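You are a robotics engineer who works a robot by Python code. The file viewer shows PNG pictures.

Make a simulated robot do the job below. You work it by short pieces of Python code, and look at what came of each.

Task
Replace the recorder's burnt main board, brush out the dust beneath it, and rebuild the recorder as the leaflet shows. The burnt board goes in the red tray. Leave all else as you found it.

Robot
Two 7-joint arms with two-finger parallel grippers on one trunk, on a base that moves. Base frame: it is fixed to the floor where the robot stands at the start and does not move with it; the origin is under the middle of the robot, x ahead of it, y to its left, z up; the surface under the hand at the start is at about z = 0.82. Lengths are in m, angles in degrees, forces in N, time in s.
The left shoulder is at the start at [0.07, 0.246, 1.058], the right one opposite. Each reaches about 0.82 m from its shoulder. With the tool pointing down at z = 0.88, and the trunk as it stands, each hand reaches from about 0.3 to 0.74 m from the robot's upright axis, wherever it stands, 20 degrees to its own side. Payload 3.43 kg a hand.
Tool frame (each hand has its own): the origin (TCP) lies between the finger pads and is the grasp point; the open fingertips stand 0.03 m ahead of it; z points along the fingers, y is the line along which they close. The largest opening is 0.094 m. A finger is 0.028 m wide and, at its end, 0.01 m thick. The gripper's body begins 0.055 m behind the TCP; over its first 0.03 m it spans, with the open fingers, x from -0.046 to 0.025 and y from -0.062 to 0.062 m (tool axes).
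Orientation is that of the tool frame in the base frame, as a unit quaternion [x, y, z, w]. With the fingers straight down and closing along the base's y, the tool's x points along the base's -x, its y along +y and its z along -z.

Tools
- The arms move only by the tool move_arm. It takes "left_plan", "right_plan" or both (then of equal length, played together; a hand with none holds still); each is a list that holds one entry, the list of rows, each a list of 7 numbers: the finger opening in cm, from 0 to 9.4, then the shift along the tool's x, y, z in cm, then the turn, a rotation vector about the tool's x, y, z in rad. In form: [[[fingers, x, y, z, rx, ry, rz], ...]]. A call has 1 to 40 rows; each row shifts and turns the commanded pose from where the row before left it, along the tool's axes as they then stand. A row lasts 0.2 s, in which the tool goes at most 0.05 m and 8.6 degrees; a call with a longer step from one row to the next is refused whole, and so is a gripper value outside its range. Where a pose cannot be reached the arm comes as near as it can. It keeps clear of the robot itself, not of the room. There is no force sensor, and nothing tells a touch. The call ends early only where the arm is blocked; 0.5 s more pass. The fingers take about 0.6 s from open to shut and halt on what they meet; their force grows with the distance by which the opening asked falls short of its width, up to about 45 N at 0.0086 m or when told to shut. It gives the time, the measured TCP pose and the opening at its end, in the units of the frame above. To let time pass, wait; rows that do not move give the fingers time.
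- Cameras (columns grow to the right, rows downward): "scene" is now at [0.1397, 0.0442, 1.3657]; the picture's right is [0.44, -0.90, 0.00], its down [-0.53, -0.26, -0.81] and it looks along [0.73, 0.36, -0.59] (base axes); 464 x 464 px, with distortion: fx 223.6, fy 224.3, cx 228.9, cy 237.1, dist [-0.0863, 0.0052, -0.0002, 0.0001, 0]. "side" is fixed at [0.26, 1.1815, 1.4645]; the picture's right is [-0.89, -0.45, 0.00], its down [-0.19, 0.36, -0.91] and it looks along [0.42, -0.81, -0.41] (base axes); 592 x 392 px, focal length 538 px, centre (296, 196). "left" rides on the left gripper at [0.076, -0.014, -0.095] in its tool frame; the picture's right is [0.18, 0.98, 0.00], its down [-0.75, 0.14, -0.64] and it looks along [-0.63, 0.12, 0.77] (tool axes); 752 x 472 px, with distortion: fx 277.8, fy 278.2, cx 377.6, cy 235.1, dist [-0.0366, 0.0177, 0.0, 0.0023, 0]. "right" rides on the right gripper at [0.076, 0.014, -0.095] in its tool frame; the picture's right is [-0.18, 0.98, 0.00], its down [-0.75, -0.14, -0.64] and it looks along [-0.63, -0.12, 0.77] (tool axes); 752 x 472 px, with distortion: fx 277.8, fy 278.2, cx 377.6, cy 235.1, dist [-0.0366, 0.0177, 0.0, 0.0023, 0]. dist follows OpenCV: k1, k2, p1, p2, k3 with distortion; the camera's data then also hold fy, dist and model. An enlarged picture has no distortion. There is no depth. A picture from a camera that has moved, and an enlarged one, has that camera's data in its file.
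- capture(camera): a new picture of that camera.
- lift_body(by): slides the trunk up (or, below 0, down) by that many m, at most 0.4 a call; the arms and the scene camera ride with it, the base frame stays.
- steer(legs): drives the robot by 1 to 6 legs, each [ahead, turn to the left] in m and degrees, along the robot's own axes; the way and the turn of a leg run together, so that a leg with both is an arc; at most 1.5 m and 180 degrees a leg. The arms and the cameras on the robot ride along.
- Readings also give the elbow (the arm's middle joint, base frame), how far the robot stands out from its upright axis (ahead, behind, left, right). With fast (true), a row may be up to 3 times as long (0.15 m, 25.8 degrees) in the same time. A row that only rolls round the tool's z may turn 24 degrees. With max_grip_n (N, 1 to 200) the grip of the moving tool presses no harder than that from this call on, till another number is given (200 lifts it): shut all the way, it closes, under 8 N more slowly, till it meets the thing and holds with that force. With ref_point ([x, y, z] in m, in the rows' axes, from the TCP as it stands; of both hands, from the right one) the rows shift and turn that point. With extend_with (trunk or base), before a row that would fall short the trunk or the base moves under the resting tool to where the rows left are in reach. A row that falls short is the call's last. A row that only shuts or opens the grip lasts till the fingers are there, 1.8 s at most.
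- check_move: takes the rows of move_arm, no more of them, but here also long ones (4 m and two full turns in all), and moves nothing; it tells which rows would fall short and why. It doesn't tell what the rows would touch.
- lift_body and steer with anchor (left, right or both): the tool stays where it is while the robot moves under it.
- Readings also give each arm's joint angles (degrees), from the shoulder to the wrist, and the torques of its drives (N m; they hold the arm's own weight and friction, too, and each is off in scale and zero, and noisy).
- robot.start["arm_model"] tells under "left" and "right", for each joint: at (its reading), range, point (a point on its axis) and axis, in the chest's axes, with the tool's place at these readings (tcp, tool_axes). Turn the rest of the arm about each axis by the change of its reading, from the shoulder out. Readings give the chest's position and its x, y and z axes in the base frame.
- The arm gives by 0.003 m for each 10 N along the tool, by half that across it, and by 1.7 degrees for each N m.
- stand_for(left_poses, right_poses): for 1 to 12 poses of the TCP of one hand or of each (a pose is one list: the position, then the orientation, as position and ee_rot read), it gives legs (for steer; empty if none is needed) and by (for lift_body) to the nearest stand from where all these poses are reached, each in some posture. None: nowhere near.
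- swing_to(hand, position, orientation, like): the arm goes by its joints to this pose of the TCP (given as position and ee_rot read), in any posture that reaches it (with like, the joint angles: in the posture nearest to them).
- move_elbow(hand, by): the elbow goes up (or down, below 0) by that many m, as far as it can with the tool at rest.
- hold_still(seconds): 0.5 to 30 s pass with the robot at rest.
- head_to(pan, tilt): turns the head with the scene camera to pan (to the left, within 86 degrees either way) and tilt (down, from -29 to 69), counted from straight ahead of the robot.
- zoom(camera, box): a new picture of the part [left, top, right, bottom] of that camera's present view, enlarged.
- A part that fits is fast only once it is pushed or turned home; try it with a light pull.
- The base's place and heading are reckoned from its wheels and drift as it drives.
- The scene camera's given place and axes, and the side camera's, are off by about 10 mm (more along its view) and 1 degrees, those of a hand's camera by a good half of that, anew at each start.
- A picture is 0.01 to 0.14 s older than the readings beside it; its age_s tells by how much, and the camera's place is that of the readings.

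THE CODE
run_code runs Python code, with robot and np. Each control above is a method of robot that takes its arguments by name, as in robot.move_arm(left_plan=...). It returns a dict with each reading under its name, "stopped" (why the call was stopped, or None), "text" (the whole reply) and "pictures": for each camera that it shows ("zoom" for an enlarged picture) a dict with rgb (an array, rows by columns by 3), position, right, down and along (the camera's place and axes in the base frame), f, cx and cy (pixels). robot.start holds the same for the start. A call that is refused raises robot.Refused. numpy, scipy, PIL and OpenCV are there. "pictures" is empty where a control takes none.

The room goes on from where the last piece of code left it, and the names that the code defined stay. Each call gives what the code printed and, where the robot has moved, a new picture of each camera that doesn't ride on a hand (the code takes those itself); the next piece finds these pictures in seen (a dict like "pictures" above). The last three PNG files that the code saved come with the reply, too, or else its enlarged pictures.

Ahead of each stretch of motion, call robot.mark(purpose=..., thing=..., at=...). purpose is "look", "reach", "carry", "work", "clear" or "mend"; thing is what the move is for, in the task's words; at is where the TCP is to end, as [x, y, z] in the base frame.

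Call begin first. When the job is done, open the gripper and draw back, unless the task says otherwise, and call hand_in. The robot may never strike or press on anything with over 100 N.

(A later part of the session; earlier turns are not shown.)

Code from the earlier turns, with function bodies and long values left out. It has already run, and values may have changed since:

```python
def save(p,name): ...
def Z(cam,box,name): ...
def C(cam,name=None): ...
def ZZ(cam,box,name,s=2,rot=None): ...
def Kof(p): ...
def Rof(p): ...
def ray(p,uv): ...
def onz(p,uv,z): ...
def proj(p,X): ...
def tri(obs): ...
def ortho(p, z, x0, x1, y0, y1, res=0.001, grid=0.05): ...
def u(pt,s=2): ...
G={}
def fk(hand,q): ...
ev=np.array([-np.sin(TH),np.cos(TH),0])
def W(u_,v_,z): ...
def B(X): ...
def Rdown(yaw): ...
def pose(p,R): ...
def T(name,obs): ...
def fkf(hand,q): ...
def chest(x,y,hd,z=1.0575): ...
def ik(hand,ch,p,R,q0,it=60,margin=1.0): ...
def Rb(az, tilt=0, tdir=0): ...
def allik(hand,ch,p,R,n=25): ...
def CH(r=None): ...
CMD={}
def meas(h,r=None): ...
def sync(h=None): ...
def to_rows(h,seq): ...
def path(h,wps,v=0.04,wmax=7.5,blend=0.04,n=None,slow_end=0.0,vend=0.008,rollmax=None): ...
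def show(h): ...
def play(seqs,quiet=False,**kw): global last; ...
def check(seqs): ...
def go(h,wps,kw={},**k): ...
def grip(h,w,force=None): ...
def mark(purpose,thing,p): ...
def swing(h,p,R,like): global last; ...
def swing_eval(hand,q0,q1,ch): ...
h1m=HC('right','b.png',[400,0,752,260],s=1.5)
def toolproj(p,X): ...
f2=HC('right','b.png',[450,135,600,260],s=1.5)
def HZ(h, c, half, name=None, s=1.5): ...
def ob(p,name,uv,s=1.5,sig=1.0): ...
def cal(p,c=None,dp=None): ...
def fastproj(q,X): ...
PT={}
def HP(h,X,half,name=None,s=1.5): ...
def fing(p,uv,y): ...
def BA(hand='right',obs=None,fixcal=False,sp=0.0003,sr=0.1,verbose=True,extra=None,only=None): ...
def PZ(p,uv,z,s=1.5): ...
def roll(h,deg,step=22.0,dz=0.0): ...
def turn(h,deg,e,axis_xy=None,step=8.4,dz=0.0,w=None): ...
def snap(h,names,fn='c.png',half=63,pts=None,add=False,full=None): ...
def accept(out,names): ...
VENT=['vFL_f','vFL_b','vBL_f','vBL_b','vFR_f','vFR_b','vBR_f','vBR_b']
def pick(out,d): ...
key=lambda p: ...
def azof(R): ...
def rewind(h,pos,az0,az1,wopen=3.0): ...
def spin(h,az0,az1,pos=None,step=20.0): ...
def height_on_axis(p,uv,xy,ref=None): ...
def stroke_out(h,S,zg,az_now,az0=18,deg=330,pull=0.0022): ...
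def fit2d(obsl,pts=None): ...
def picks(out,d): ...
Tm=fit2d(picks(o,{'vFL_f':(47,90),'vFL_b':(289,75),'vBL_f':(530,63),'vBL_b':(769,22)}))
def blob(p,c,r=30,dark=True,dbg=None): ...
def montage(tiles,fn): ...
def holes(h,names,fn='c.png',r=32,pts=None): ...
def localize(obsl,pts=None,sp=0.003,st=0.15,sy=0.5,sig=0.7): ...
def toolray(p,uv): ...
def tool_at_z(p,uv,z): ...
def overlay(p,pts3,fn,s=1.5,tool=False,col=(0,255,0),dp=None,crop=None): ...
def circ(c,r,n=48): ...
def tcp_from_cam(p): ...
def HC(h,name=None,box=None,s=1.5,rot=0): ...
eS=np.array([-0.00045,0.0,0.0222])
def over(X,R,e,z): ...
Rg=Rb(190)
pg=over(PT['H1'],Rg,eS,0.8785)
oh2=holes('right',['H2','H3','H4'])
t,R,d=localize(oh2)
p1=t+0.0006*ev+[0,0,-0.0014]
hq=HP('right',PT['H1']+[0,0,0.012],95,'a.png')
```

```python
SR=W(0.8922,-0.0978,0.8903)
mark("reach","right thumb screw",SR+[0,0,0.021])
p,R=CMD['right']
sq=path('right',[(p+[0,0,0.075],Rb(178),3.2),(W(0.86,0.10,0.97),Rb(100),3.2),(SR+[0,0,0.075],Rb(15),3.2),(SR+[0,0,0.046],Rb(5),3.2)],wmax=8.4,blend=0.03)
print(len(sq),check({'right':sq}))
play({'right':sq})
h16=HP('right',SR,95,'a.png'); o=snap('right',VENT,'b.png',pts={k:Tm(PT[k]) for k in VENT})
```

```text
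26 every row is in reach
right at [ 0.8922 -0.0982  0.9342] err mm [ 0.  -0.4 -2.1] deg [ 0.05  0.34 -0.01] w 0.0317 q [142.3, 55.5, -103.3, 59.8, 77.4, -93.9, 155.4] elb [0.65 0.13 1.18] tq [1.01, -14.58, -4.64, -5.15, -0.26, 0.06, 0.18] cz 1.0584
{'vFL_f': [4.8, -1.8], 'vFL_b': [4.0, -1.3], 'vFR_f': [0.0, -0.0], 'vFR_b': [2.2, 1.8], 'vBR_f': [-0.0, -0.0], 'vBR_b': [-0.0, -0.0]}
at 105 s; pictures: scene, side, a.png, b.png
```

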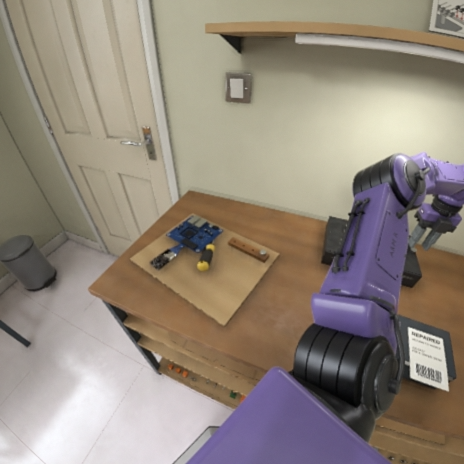

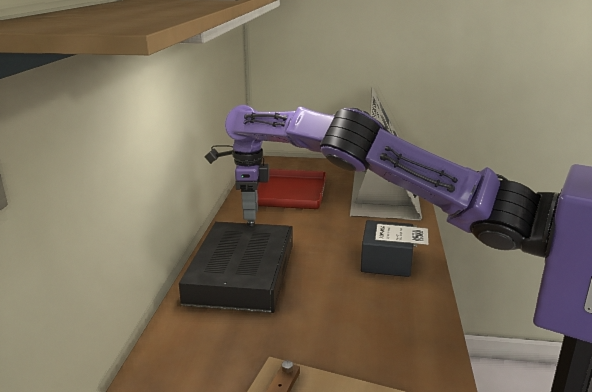

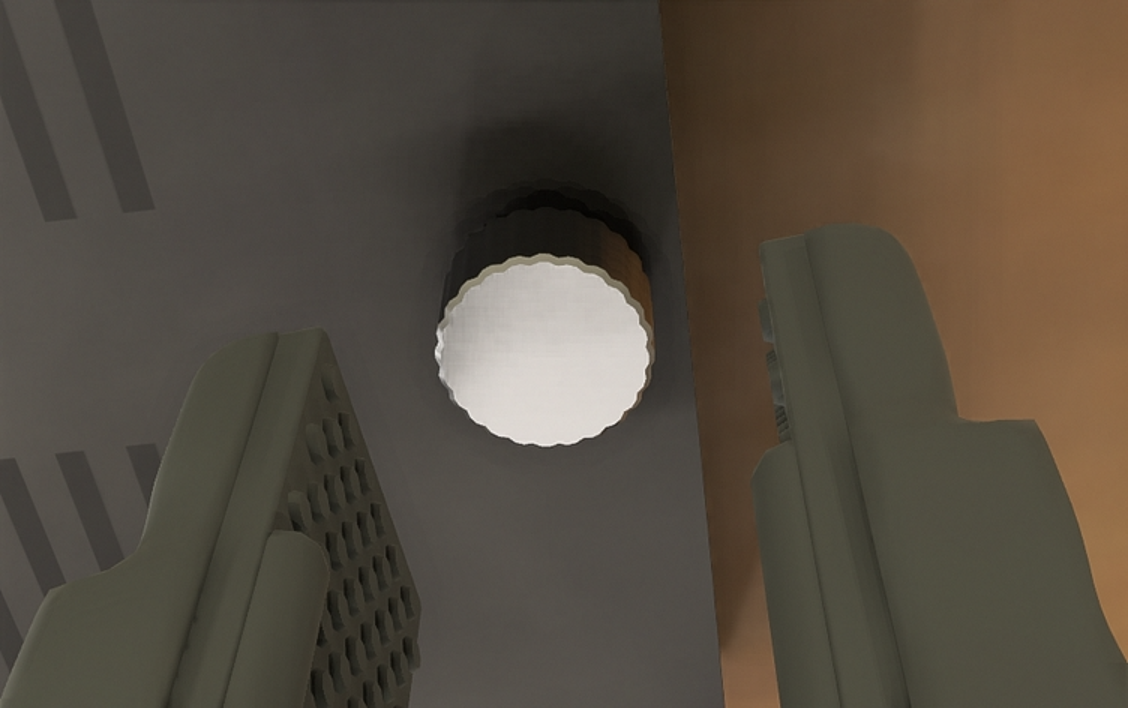

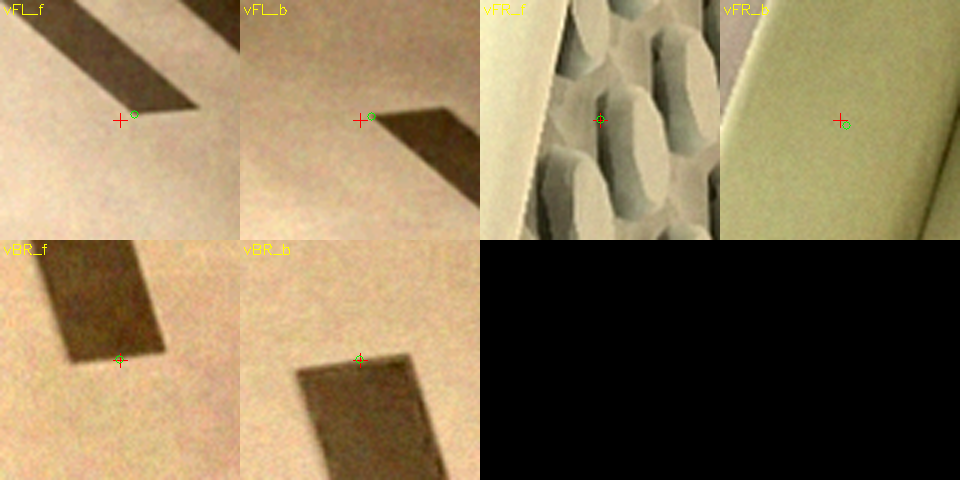

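```python
S2=onz(cal(h16),u((545,353),1.5),0.8903); print(B(S2),B(h16['tcp'][0]),np.linalg.norm(PZ(h16,(441,353),0.8903)-PZ(h16,(650,353),0.8903)))
t,R=h16['tcp']; tm,Rm_=meas('right')
CMD['right']=((t+tm)/2,CMD['right'][1])
pos=np.array([S2[0],S2[1],0.9112])
sq=path('right',[(pos+[0,0,0.008],Rb(0),3.0),(pos,Rb(-2),2.6)],v=0.02,slow_end=0.006,vend=0.006)+[(pos,Rb(-2),0.0)]
play({'right':sq})
h17=HZ('right',(560,305),95,'a.png')
print(B(h17['tcp'][0]))
```

```text
[ 0.8928 -0.096   0.8903] [ 0.8927 -0.099   0.9345] 0.018083981162092925
right at [ 0.8922 -0.0958  0.9112] err mm [-0.6  0.3  0. ] deg [ 0.04  0.22 -0.24] w 0.0175 q [138.4, 56.7, -100.1, 61.1, 78.7, -91.2, 160.5] elb [0.66 0.14 1.16] tq [1.14, -13.51, -4.82, -5.4, -0.05, 0.22, 0.2] cz 1.0584
[ 0.8925 -0.0955  0.911 ]
at 107 s; pictures: scene, side, a.png
```

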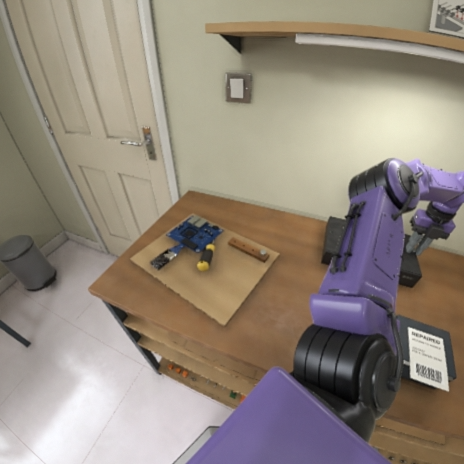

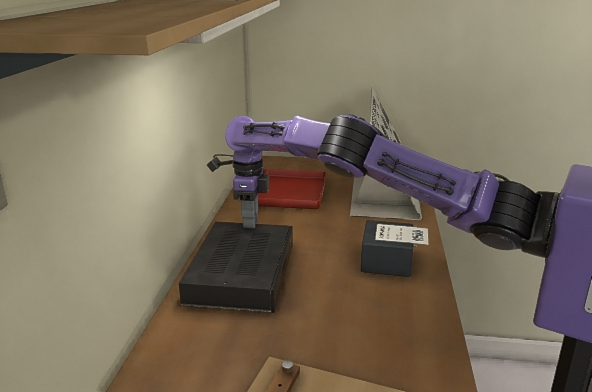

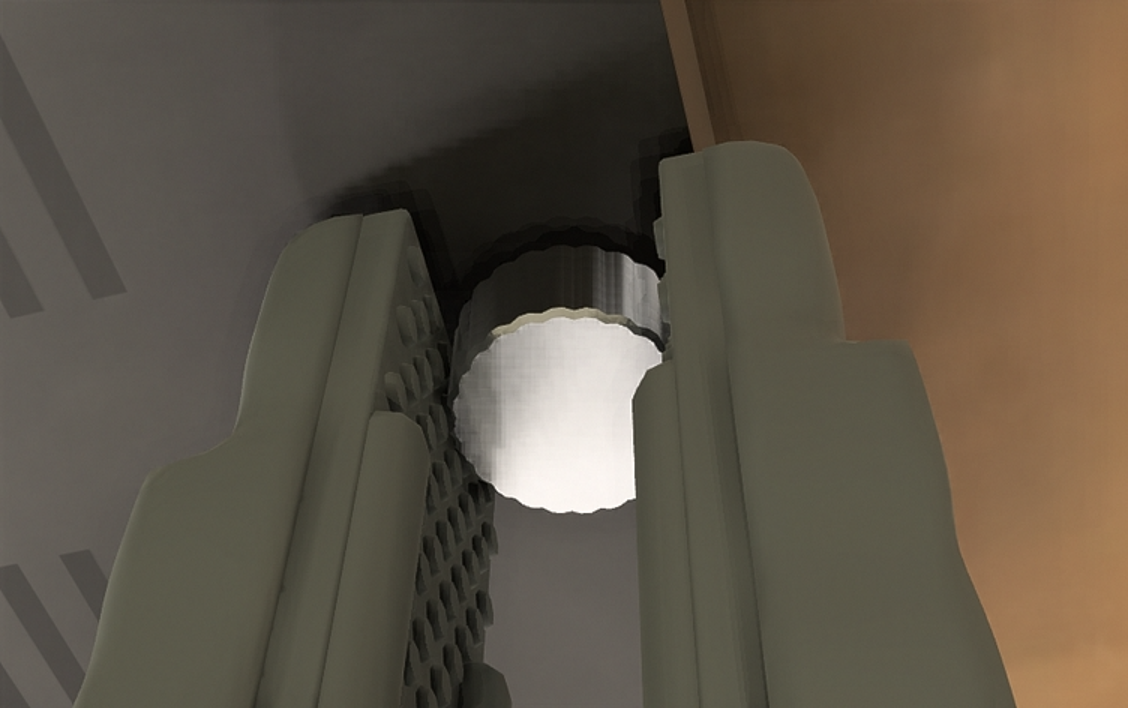

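```python
mark("work","right thumb screw",pos)
sq=spin('right',-2,328,pos+[0,0,0.0008],step=14); print(len(sq),check({'right':sq}))
play({'right':sq})
def regrip(h,pos,az_now,az0):
    sq=rewind(h,pos,az_now,az0); sq[-1]=(pos,Rb(az0),2.5); sq.append((pos,Rb(az0),0.0)); return sq
pos=np.array([S2[0],S2[1],0.9118])
play({'right':regrip('right',pos,328,-2)})
h18=HZ('right',(560,305),95,'a.png'); print(B(h18['tcp'][0]))
play({'right':spin('right',-2,328,pos+[0,0,0.0008],step=14)})
zb3=ZZ('side',[170,215,300,320],'b.png',s=2)
```

```text
25 every row is in reach
right at [ 0.8923 -0.0957  0.9122] err mm [-0.5  0.3  0.2] deg [-0.16  0.46  0.22] w 0.0175 q [154.0, 55.2, -99.2, 61.0, 59.6, -84.4, -166.4] elb [0.64 0.11 1.19] tq [1.69, -17.11, -2.43, -7.07, 0.27, 0.23, 0.12] cz 1.0587
right at [ 0.8927 -0.0954  0.9108] err mm [-0.   0.6 -1. ] deg [-0.18  0.27  0.12] w 0.0175 q [134.9, 56.9, -100.2, 61.2, 82.8, -92.9, 160.1] elb [0.66 0.14 1.16] tq [2.18, -12.53, -4.6, -4.82, -0.07, 0.23, 0.21] cz 1.0571
[ 0.8926 -0.0956  0.9117]
right at [ 0.8926 -0.0961  0.9124] err mm [-0.2 -0.1 -0.2] deg [-0.    0.26  0.11] w 0.0175 q [153.5, 55.2, -99.3, 61.1, 60.4, -84.5, -166.6] elb [0.65 0.11 1.19] tq [1.1, -18.29, -1.79, -6.51, 0.46, 0.35, 0.14] cz 1.0607
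at 122 s; pictures: scene, side, a.png, b.png
```

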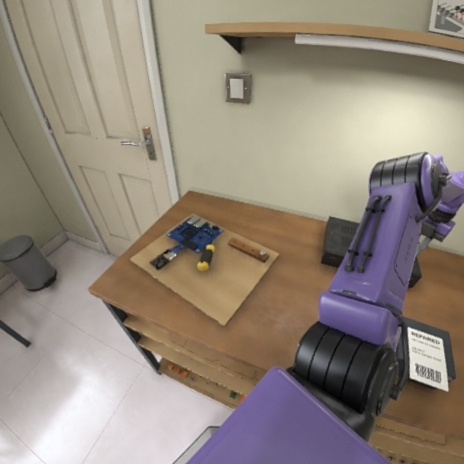

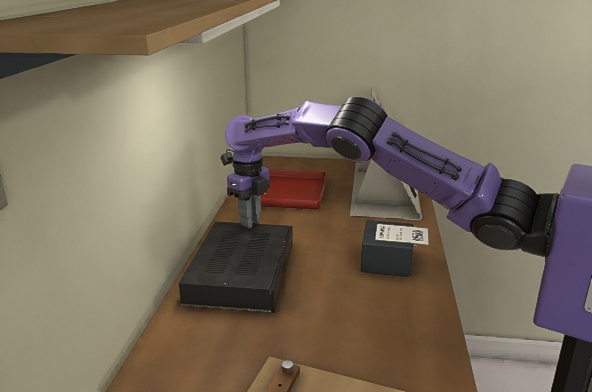

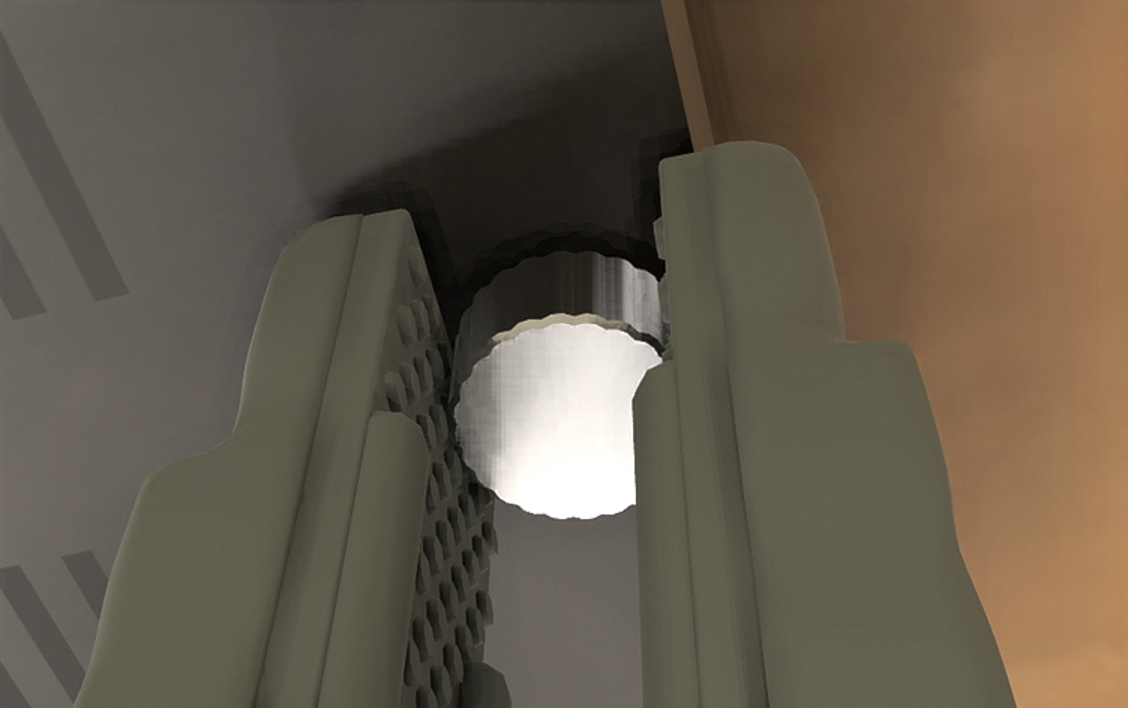

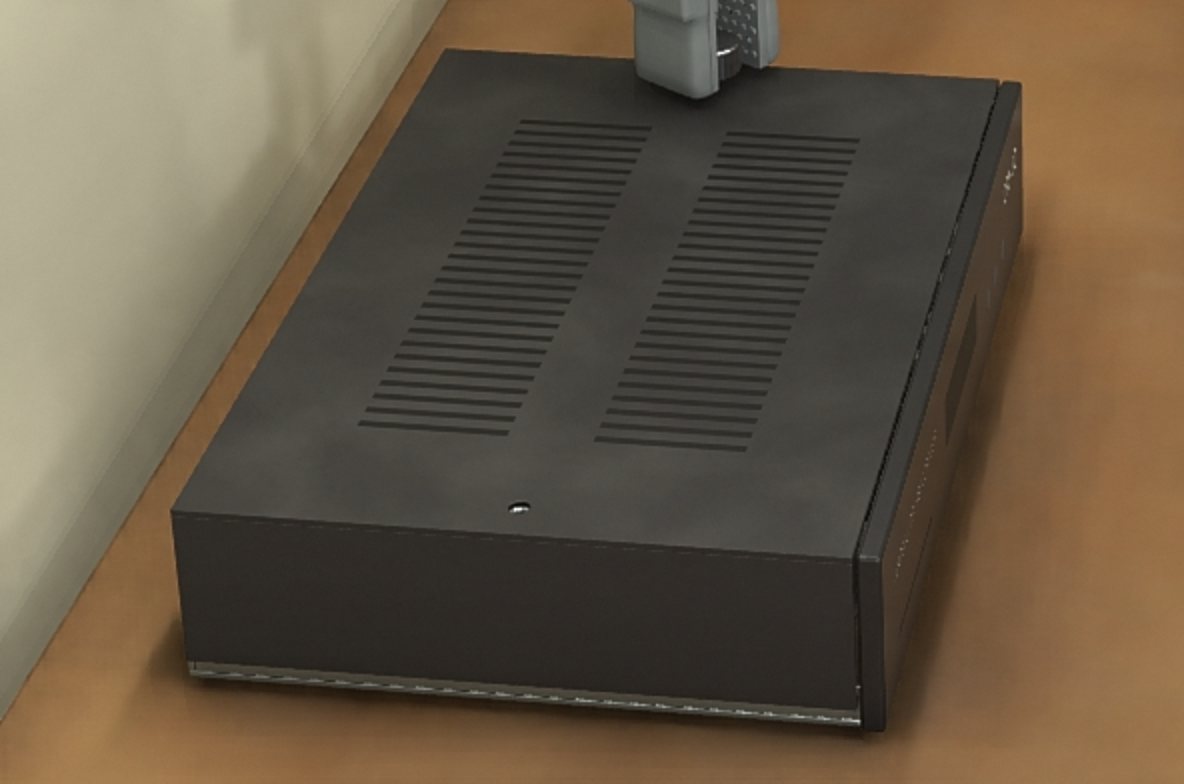

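```python
for k,(zg,dz) in enumerate([(0.9123,0.0008),(0.9129,0.0008),(0.9133,0.0013)]):
    pos=np.array([S2[0],S2[1],zg])
    r=play({'right':regrip('right',pos,328,-2)},quiet=True)
    if r['stopped']: break
    if k==2: h19=HZ('right',(560,305),95)
    r=play({'right':spin('right',-2,328,pos+[0,0,dz],step=14)})
    if r['stopped']: break
h20=HZ('right',(560,305),95,'a.png')
p,R=CMD['right']
play({'right':[(p+[0,0,0.0015],R,0),(p+[0,0,0.003],R,0)]})
h21=HZ('right',(560,305),95,'b.png'); print(B(h20['tcp'][0]),B(h21['tcp'][0]))
```

```text
right at [ 0.8934 -0.0972  0.9107] err mm [ 0.6 -1.1 -2.4] deg [-0.15 -0.05 -0.12] w 0.0175 q [153.0, 55.0, -99.7, 61.2, 61.3, -84.6, -166.7] elb [0.64 0.11 1.19] tq [0.41, -16.68, -2.69, -5.91, -0.12, -0.54, 0.11] cz 1.0584
right at [ 0.8919 -0.0965  0.9143] err mm [-0.9 -0.5  0.6] deg [-0.05 -0.1  -0.12] w 0.0175 q [153.1, 54.8, -99.7, 61.3, 61.3, -84.8, -166.5] elb [0.65 0.11 1.19] tq [0.89, -18.01, -3.21, -6.89, -0.12, 0.41, 0.08] cz 1.0588
right at [ 0.8934 -0.0963  0.9134] err mm [ 0.6 -0.3 -1.2] deg [-0.05  0.15 -0.23] w 0.0175 q [153.3, 54.8, -99.8, 61.0, 61.2, -85.2, -166.2] elb [0.64 0.11 1.19] tq [1.21, -16.38, -3.38, -6.71, -0.24, 0.11, 0.15] cz 1.0568
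right at [ 0.8922 -0.0951  0.9183] err mm [-0.6  0.9  0.7] deg [-0.1   0.05 -0.23] w 0.0175 q [153.6, 54.6, -100.1, 61.0, 61.2, -85.6, -166.1] elb [0.64 0.11 1.19] tq [1.14, -17.08, -3.33, -6.03, -0.13, 0.08, 0.12] cz 1.0568
[ 0.8932 -0.0952  0.914 ] [ 0.8906 -0.0956  0.9191]
at 155 s; pictures: scene, side, a.png, b.png
```

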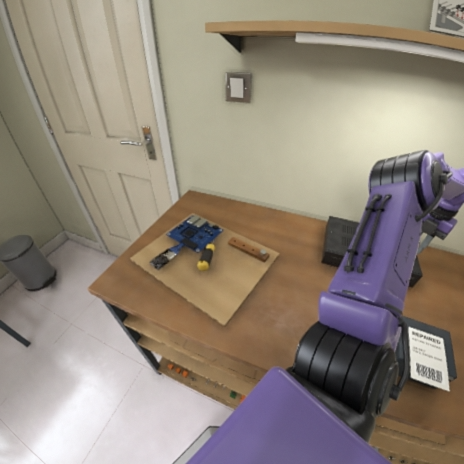

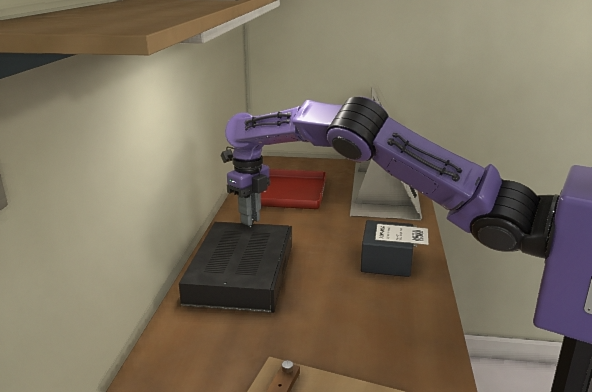

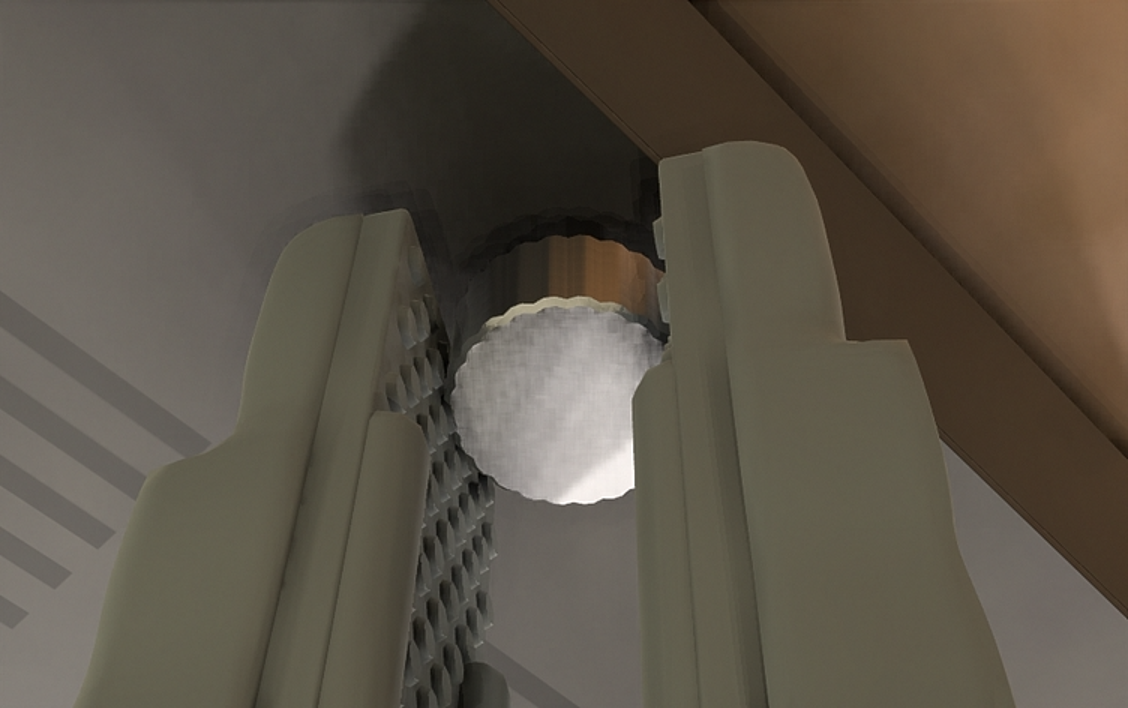

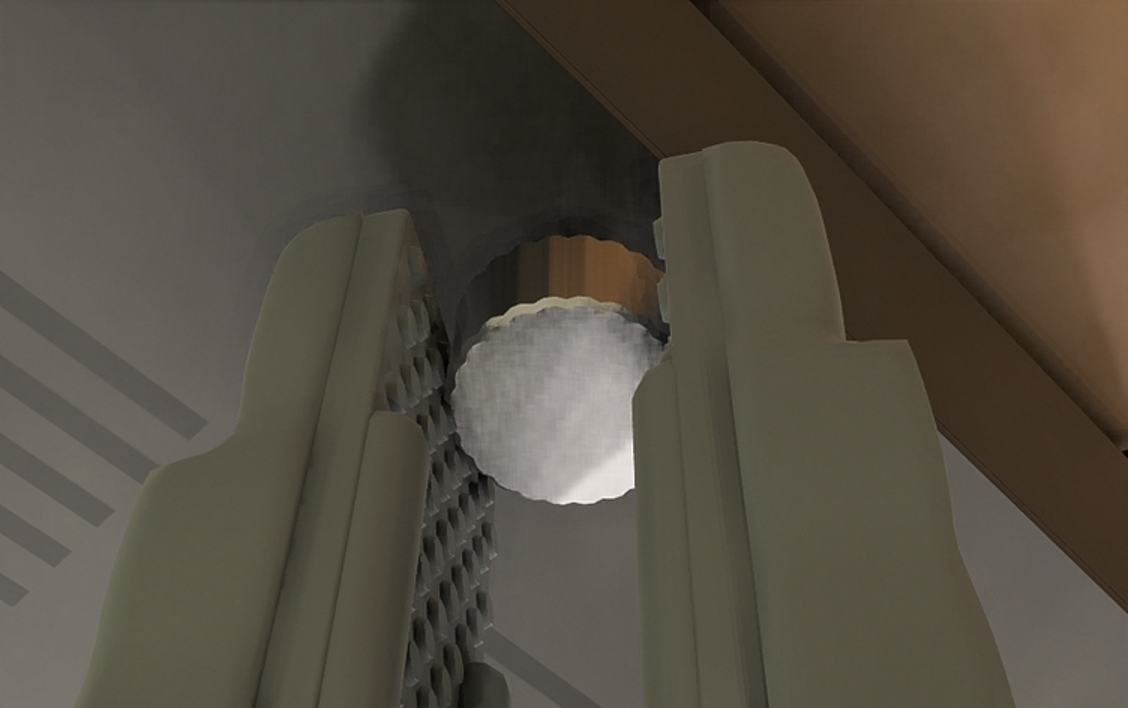

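```python
def head_e(p,near,far,cx,dia=0.0181):
    best=None
    for z in np.arange(0.016,0.027,0.0001):
        a=tool_at_z(p,u((cx,near),1.5),z); b=tool_at_z(p,u((cx,far),1.5),z); er=abs(np.linalg.norm(a-b)-dia)
        if best is None or er<best[0]: best=(er,(a+b)/2)
    return best[1]
print(head_e(h21,307,504,574)*1000, tool_at_z(h21,u((574,407),1.5),0.0208)*1000, tool_at_z(h17,u((573,417),1.5),0.0207)*1000)
p,R=CMD['right']; H4=PT['H4']; Rg=Rb(190)
eS=np.array([0.0006,0.0,0.0210])
mark("carry","right thumb screw",H4+[0,0,0.034])
pg=over(H4,Rg,eS,0.900)
sq=path('right',[(p+[0,0,0.04],R,0),(W(0.83,0.2,0.975),Rb(260),0),(pg+[0,0,0.04],Rb(193),0),(pg,Rg,0)],wmax=8.3,blend=0.03,slow_end=0.008)
print(len(sq),check({'right':sq}))
play({'right':sq})
oh=holes('right',['H2','H3','H4']); t,R,d=localize(oh)
print('axis - hole mm',(B(t+R@(eS+[0,0,0.02])-H4)*1000).round(2),B(t))
h22=HC('right','a.png')
```

```text
[-0.9099  0.0312 21.5   ] [-0.1656  0.1919 20.8   ] [-0.9792 -0.0555 20.7   ]
22 every row is in reach
right at [0.766  0.4487 0.9002] err mm [3.9 0.7 0.2] deg [ 0.15  0.33 -0.39] w 0.0175 q [119.3, -14.3, -61.5, 91.7, 85.2, -84.8, 16.4] elb [0.45 0.41 1.18] tq [15.08, -1.31, -6.61, -3.56, -0.21, 0.14, 0.09] cz 1.0573
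loc corr mm [-1.25  0.38 -1.2 ] +- [0.19 0.16 0.24] deg [ 0.03 -0.   -0.03] res px 0.3
axis - hole mm [ 3.8   1.58 16.33] [0.7661 0.4495 0.9006]
at 160 s; pictures: scene, side, c.png, a.png
```

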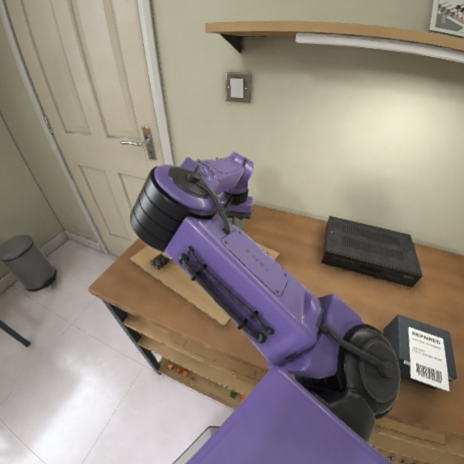

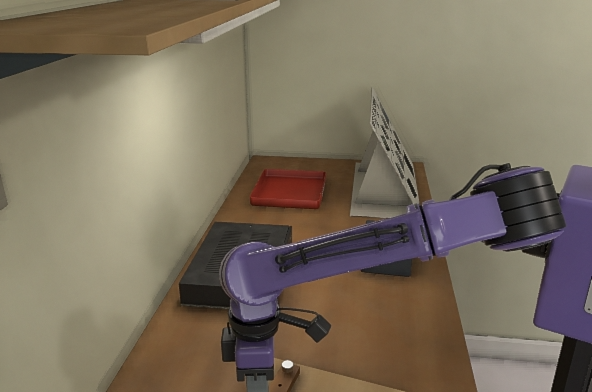

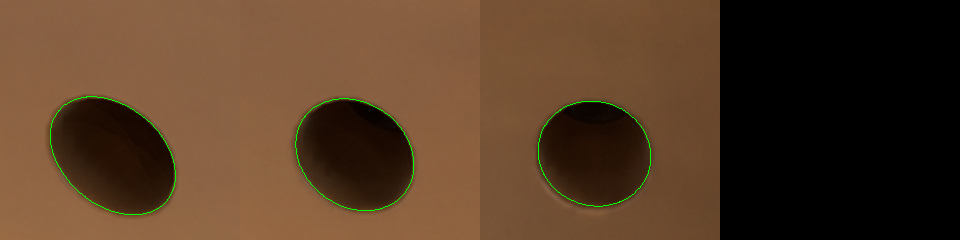

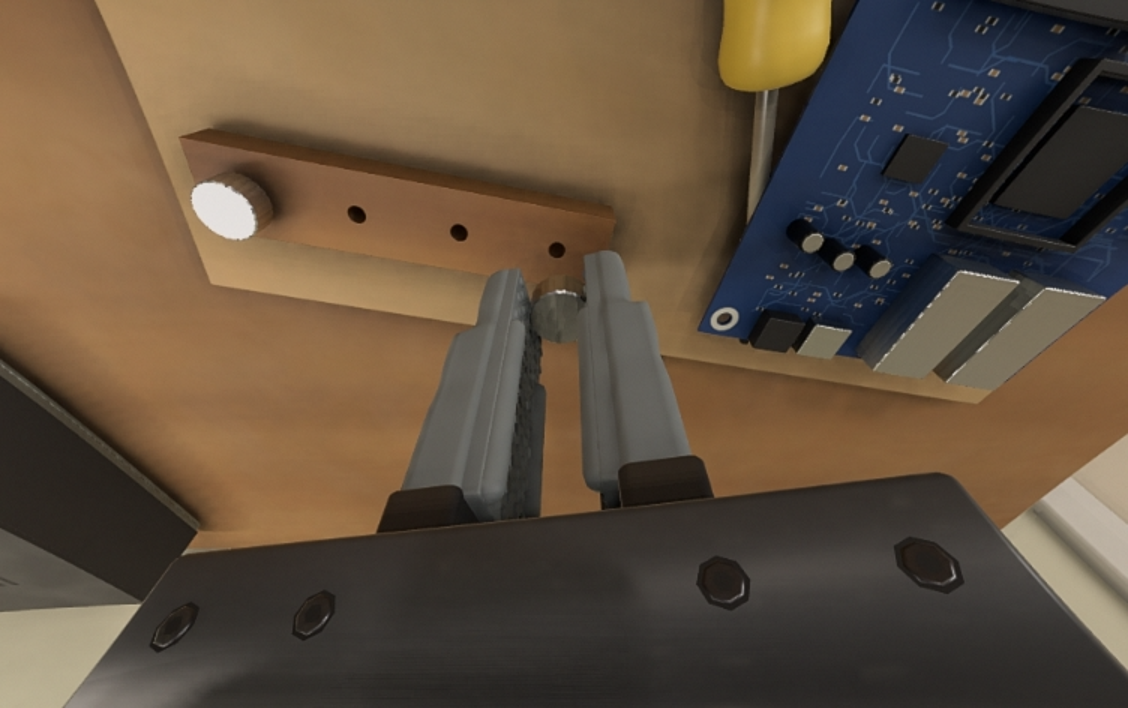

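```python
d22=d.copy()
h22a=HZ('right',(850,280),125,'a.png'); h22b=HZ('right',(850,90),125,'b.png')
eS=np.array([-0.0006,0.00005,0.0212])
CMD['right']=(t,R)
pg=over(H4,Rg,eS,0.8875)
go('right',[(pg+[0,0,0.005],Rg,0),(pg,Rg,0)],v=0.008)
oh=holes('right',['H2','H3'],fn=None); t,R,d=localize(oh)
print('axis - hole mm',(B(t+R@(eS+[0,0,0.02])-H4)*1000).round(2),B(t))
HZ('right',(560,305),95,'c.png');
```

```text
right at [0.7616 0.4464 0.8887] err mm [ 0.7 -1.3  1.2] deg [ 0.21 -0.25  0.19] w 0.0175 q [118.7, -15.3, -60.7, 93.9, 85.8, -82.2, 13.9] elb [0.44 0.42 1.18] tq [14.98, -1.76, -6.21, -3.38, -0.19, 0.17, 0.08] cz 1.0573
loc corr mm [ 0.14 -0.09 -0.36] +- [0.29 0.13 0.37] deg [ 0.01 -0.   -0.18] res px 0.1
axis - hole mm [0.51 0.15 3.02] [0.7612 0.4478 0.8875]
at 161 s; pictures: scene, side, a.png, b.png, c.png
```

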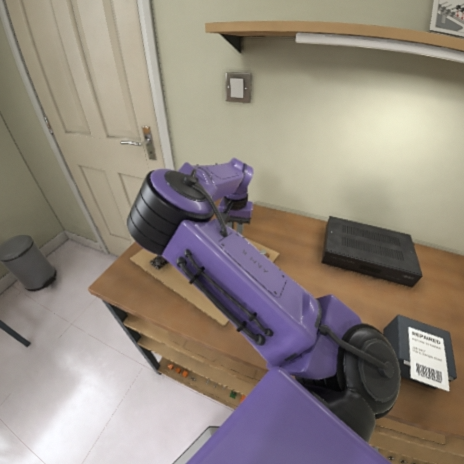

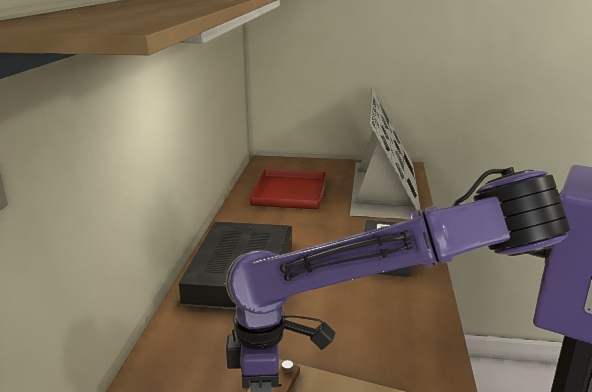

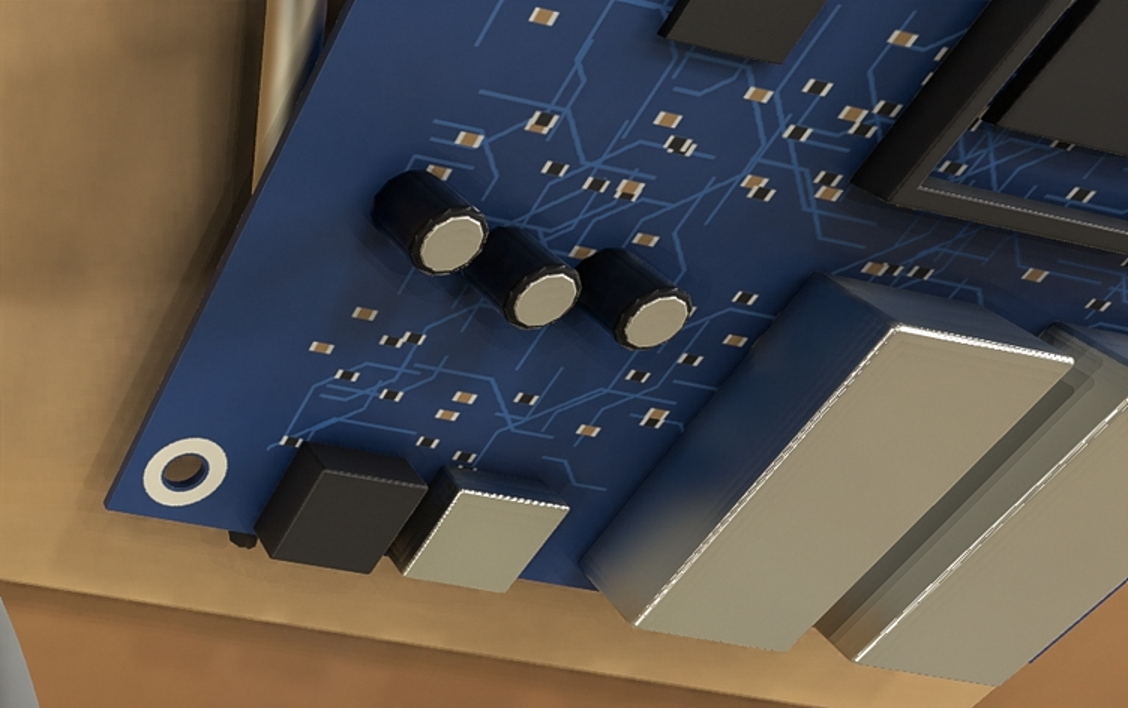

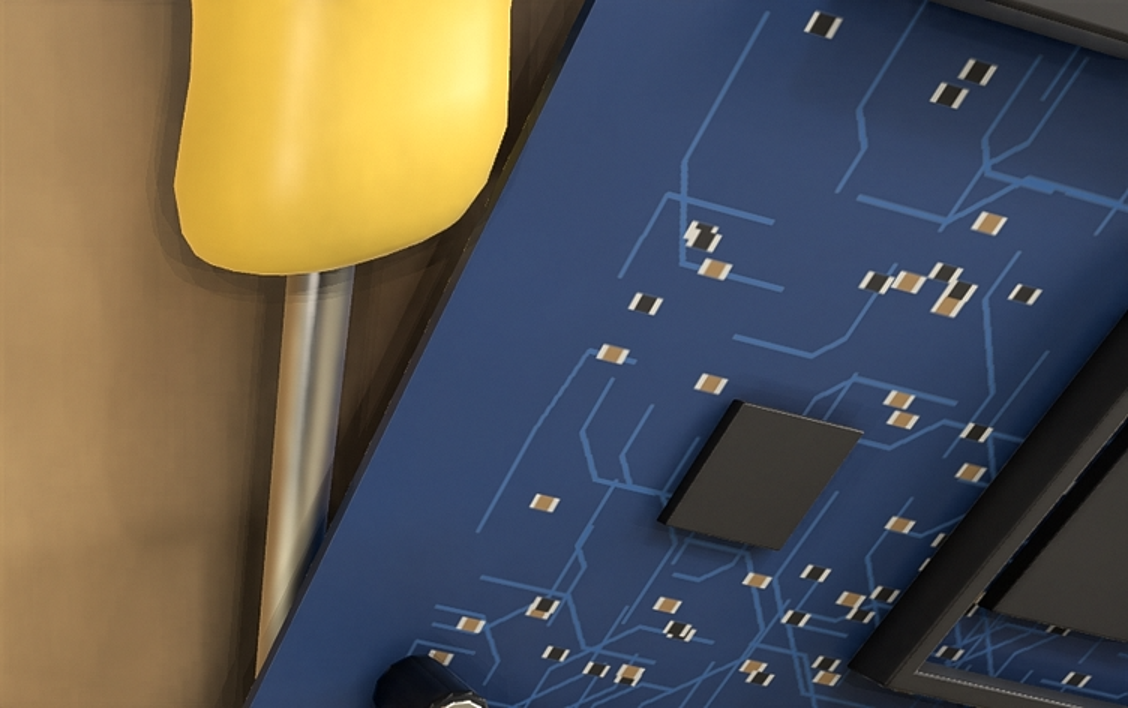

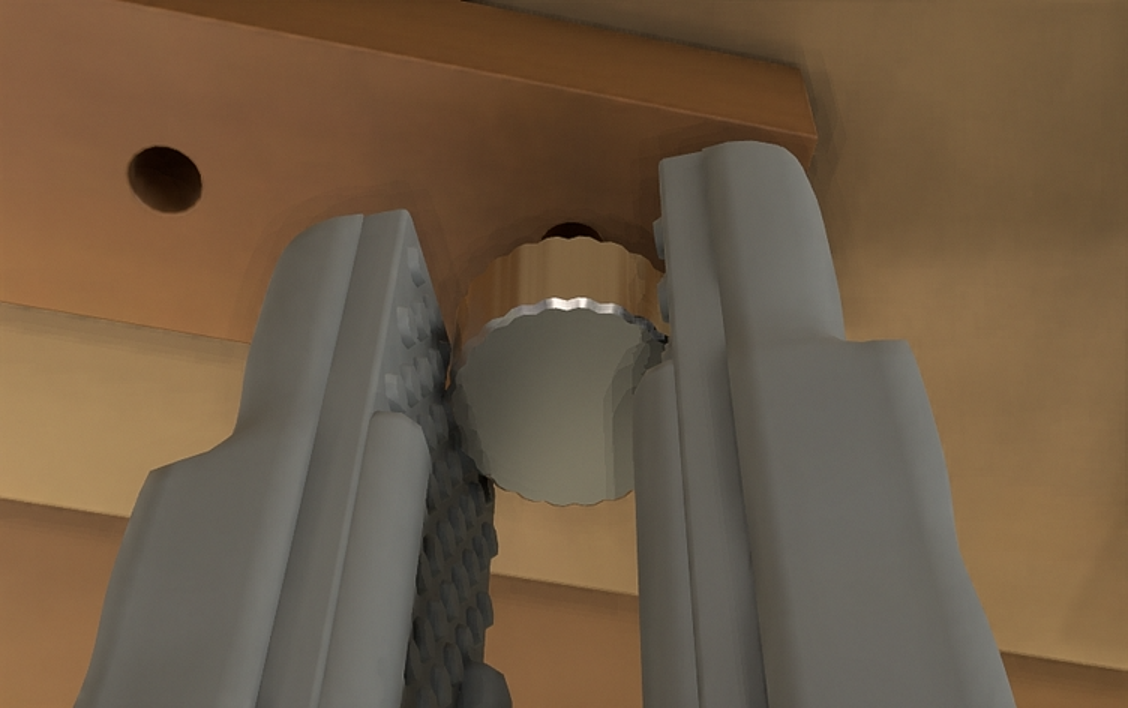

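```python
p,Rc=CMD['right']
dv=-(t+R@(eS+[0,0,0.02])-H4)*0.6; dv[2]=0
play({'right':[(p+dv+[0,0,-z],Rc,0) for z in (0.002,0.004,0.006,0.008,0.0095,0.0105)]})
oh=holes('right',['H2','H3'],fn=None); t,R,d=localize(oh)
print('top - hole mm',(B(t+R@eS-H4)*1000).round(2),B(t))
HZ('right',(560,305),95,'c.png'); d23=d.copy()
h23a=HZ('right',(870,300),125,'a.png')
```

```text
right at [0.7608 0.4482 0.8777] err mm [0.2 0.6 0.7] deg [ 0.21 -0.25  0.19] w 0.0175 q [117.8, -15.0, -60.0, 93.9, 86.0, -80.8, 13.2] elb [0.44 0.42 1.18] tq [15.06, -1.16, -6.75, -3.48, -0.19, 0.07, 0.18] cz 1.0573
loc corr mm [-0.5   0.24 -1.19] +- [0.28 0.11 0.34] deg [ 0.02 -0.   -0.21] res px 0.1
top - hole mm [ 0.38  0.32 12.35] [0.7612 0.448  0.8768]
at 162 s; pictures: scene, side, c.png, a.png
```

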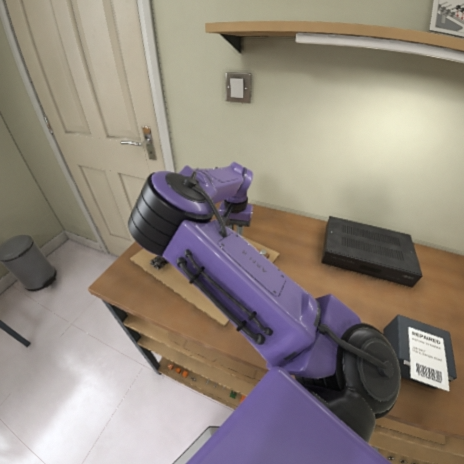

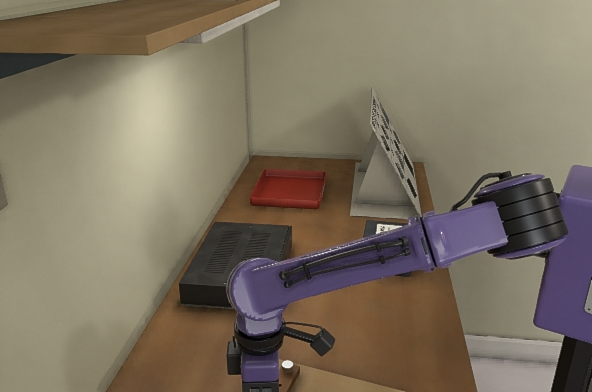

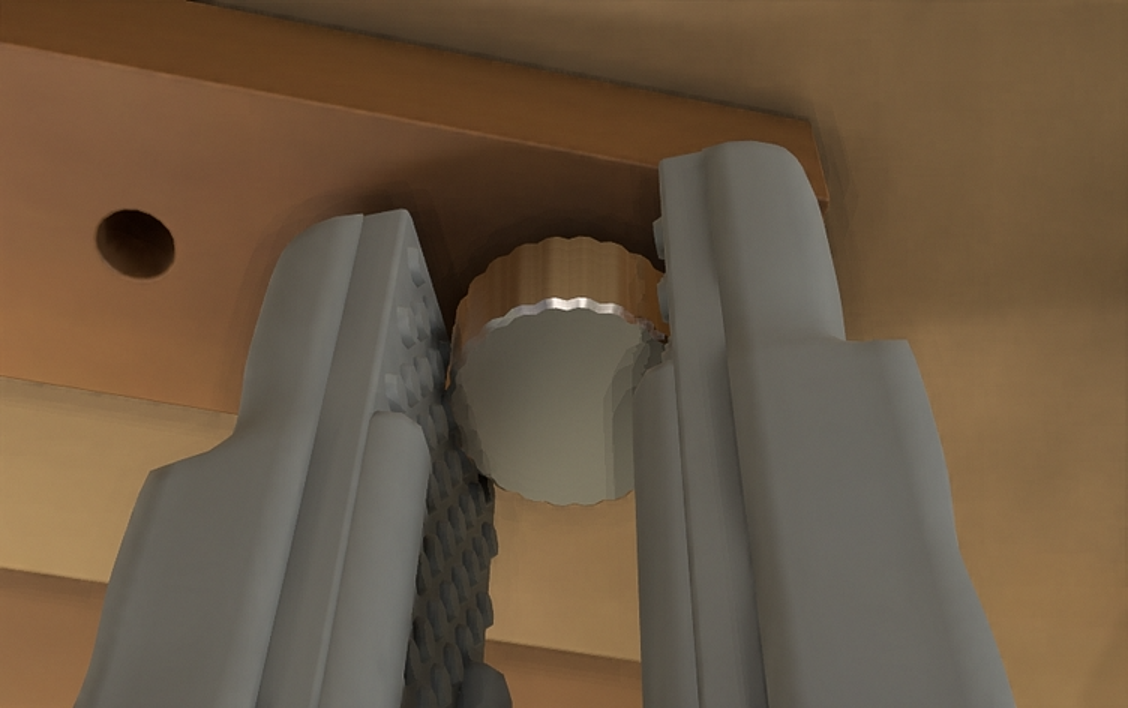

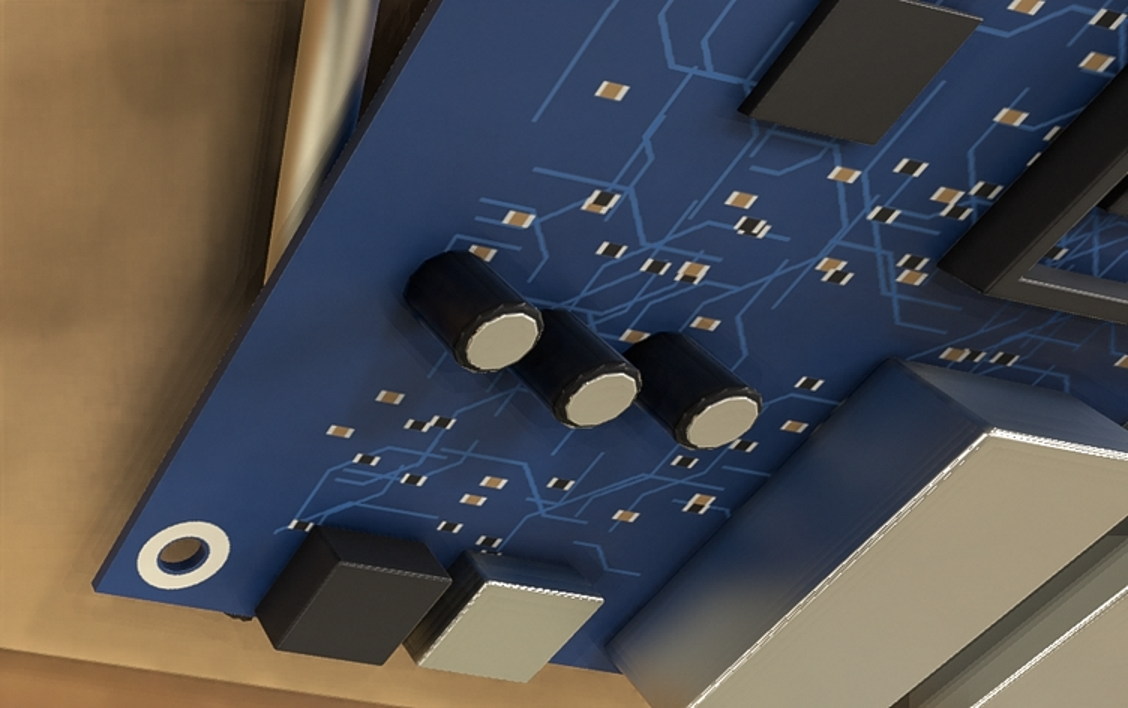

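```python
mark("clear","right thumb screw",CMD['right'][0])
grip('right',3.2)
D=BA(sp=0.0006,sr=0.12,verbose=False)
c22a=cal(h22a,dp=d22); c22b=cal(h22b,dp=d22); c23=cal(h23a,dp=d23); c1m=cal(h1m,dp=D[key(h1m)]); cf2=cal(f2,dp=D[key(h1m)])
def TT(name,obs,store=True):
    X,e=tri([(p,u(uv,1.5)) for p,uv in obs]); print(name,B(X),(e*1000).round(1))
    if store: G[name]=X
    return X
TT('nb_holeBR',[(c22a,(185,471)),(c23,(183,555)),(c1m,(207,607))])
TT('nb_cornerBR',[(c22a,(110,509)),(c23,(99,592)),(c1m,(181,613))])
TT('cap1',[(c22a,(452,244)),(c23,(502,340)),(cf2,(158,390))])
TT('smd',[(c22b,(612,353)),(cf2,(279,193))])
TT('smd2',[(c22b,(544,503)),(c23,(611,91)),(cf2,(235,265))])
TT('sd_neck',[(c22b,(319,271)),(cf2,(123,113))])
TT('sd_tip',[(c22a,(243,546)),(c23,(240,618))])
TT('canR_BR',[(c22a,(634,626)),(cf2,(248,667))])
print(B(onz(c1m,[u(x,1.5) for x in [(419,325),(709,499),(207,607),(416,287),(742,491)]],G['nb_holeBR'][2])))
for z in (0.83,0.835,0.84): print('tip',B(onz(c22a,u((243,546),1.5),z)),'handle end',B(onz(c1m,u((370,20),1.5),z+0.006)))
print('brush',B(onz(c1m,[u(x,1.5) for x in [(590,385),(700,270),(803,168),(985,0)]],0.838)))
HZ('right',(560,305),95,'c.png');
```

```text
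right at [0.7608 0.4482 0.8775] err mm [0.2 0.6 0.5] deg [ 0.22 -0.13  0.19] w 0.0314 q [117.8, -15.0, -60.0, 93.8, 86.0, -80.8, 13.2] elb [0.44 0.42 1.18] tq [15.19, -1.06, -6.08, -3.46, -0.16, 0.12, 0.2] cz 1.0573
nb_holeBR [0.7927 0.5136 0.8442] [0.1 0.3 0.3]
nb_cornerBR [0.797  0.5038 0.846 ] [0.3 0.4 0.5]
cap1 [0.7565 0.5322 0.8543] [0.1 0.2 0.1]
smd [0.722  0.5413 0.8433] [0. 0.]
smd2 [0.7363 0.5402 0.8429] [0.2 0.3 0.2]
sd_neck [0.7137 0.5092 0.8466] [0.4 0.4]
sd_tip [0.8128 0.529  0.8354] [0. 0.]
canR_BR [0.8124 0.5752 0.8556] [0.1 0.1]
[[0.6755 0.541  0.8442]
 [0.7054 0.6716 0.8442]
 [0.7925 0.5138 0.8442]
 [0.6659 0.5347 0.8442]
 [0.6999 0.6806 0.8442]]
tip [0.817  0.5318 0.83  ] handle end [0.6129 0.4954 0.836 ]
tip [0.813  0.5292 0.835 ] handle end [0.6132 0.494  0.841 ]
tip [0.8091 0.5266 0.84  ] handle end [0.6136 0.4926 0.846 ]
brush [[0.6807 0.6084 0.838 ]
 [0.6427 0.6178 0.838 ]
 [0.6139 0.6263 0.838 ]
 [0.5741 0.6408 0.838 ]]
at 163 s; pictures: scene, side, c.png
```

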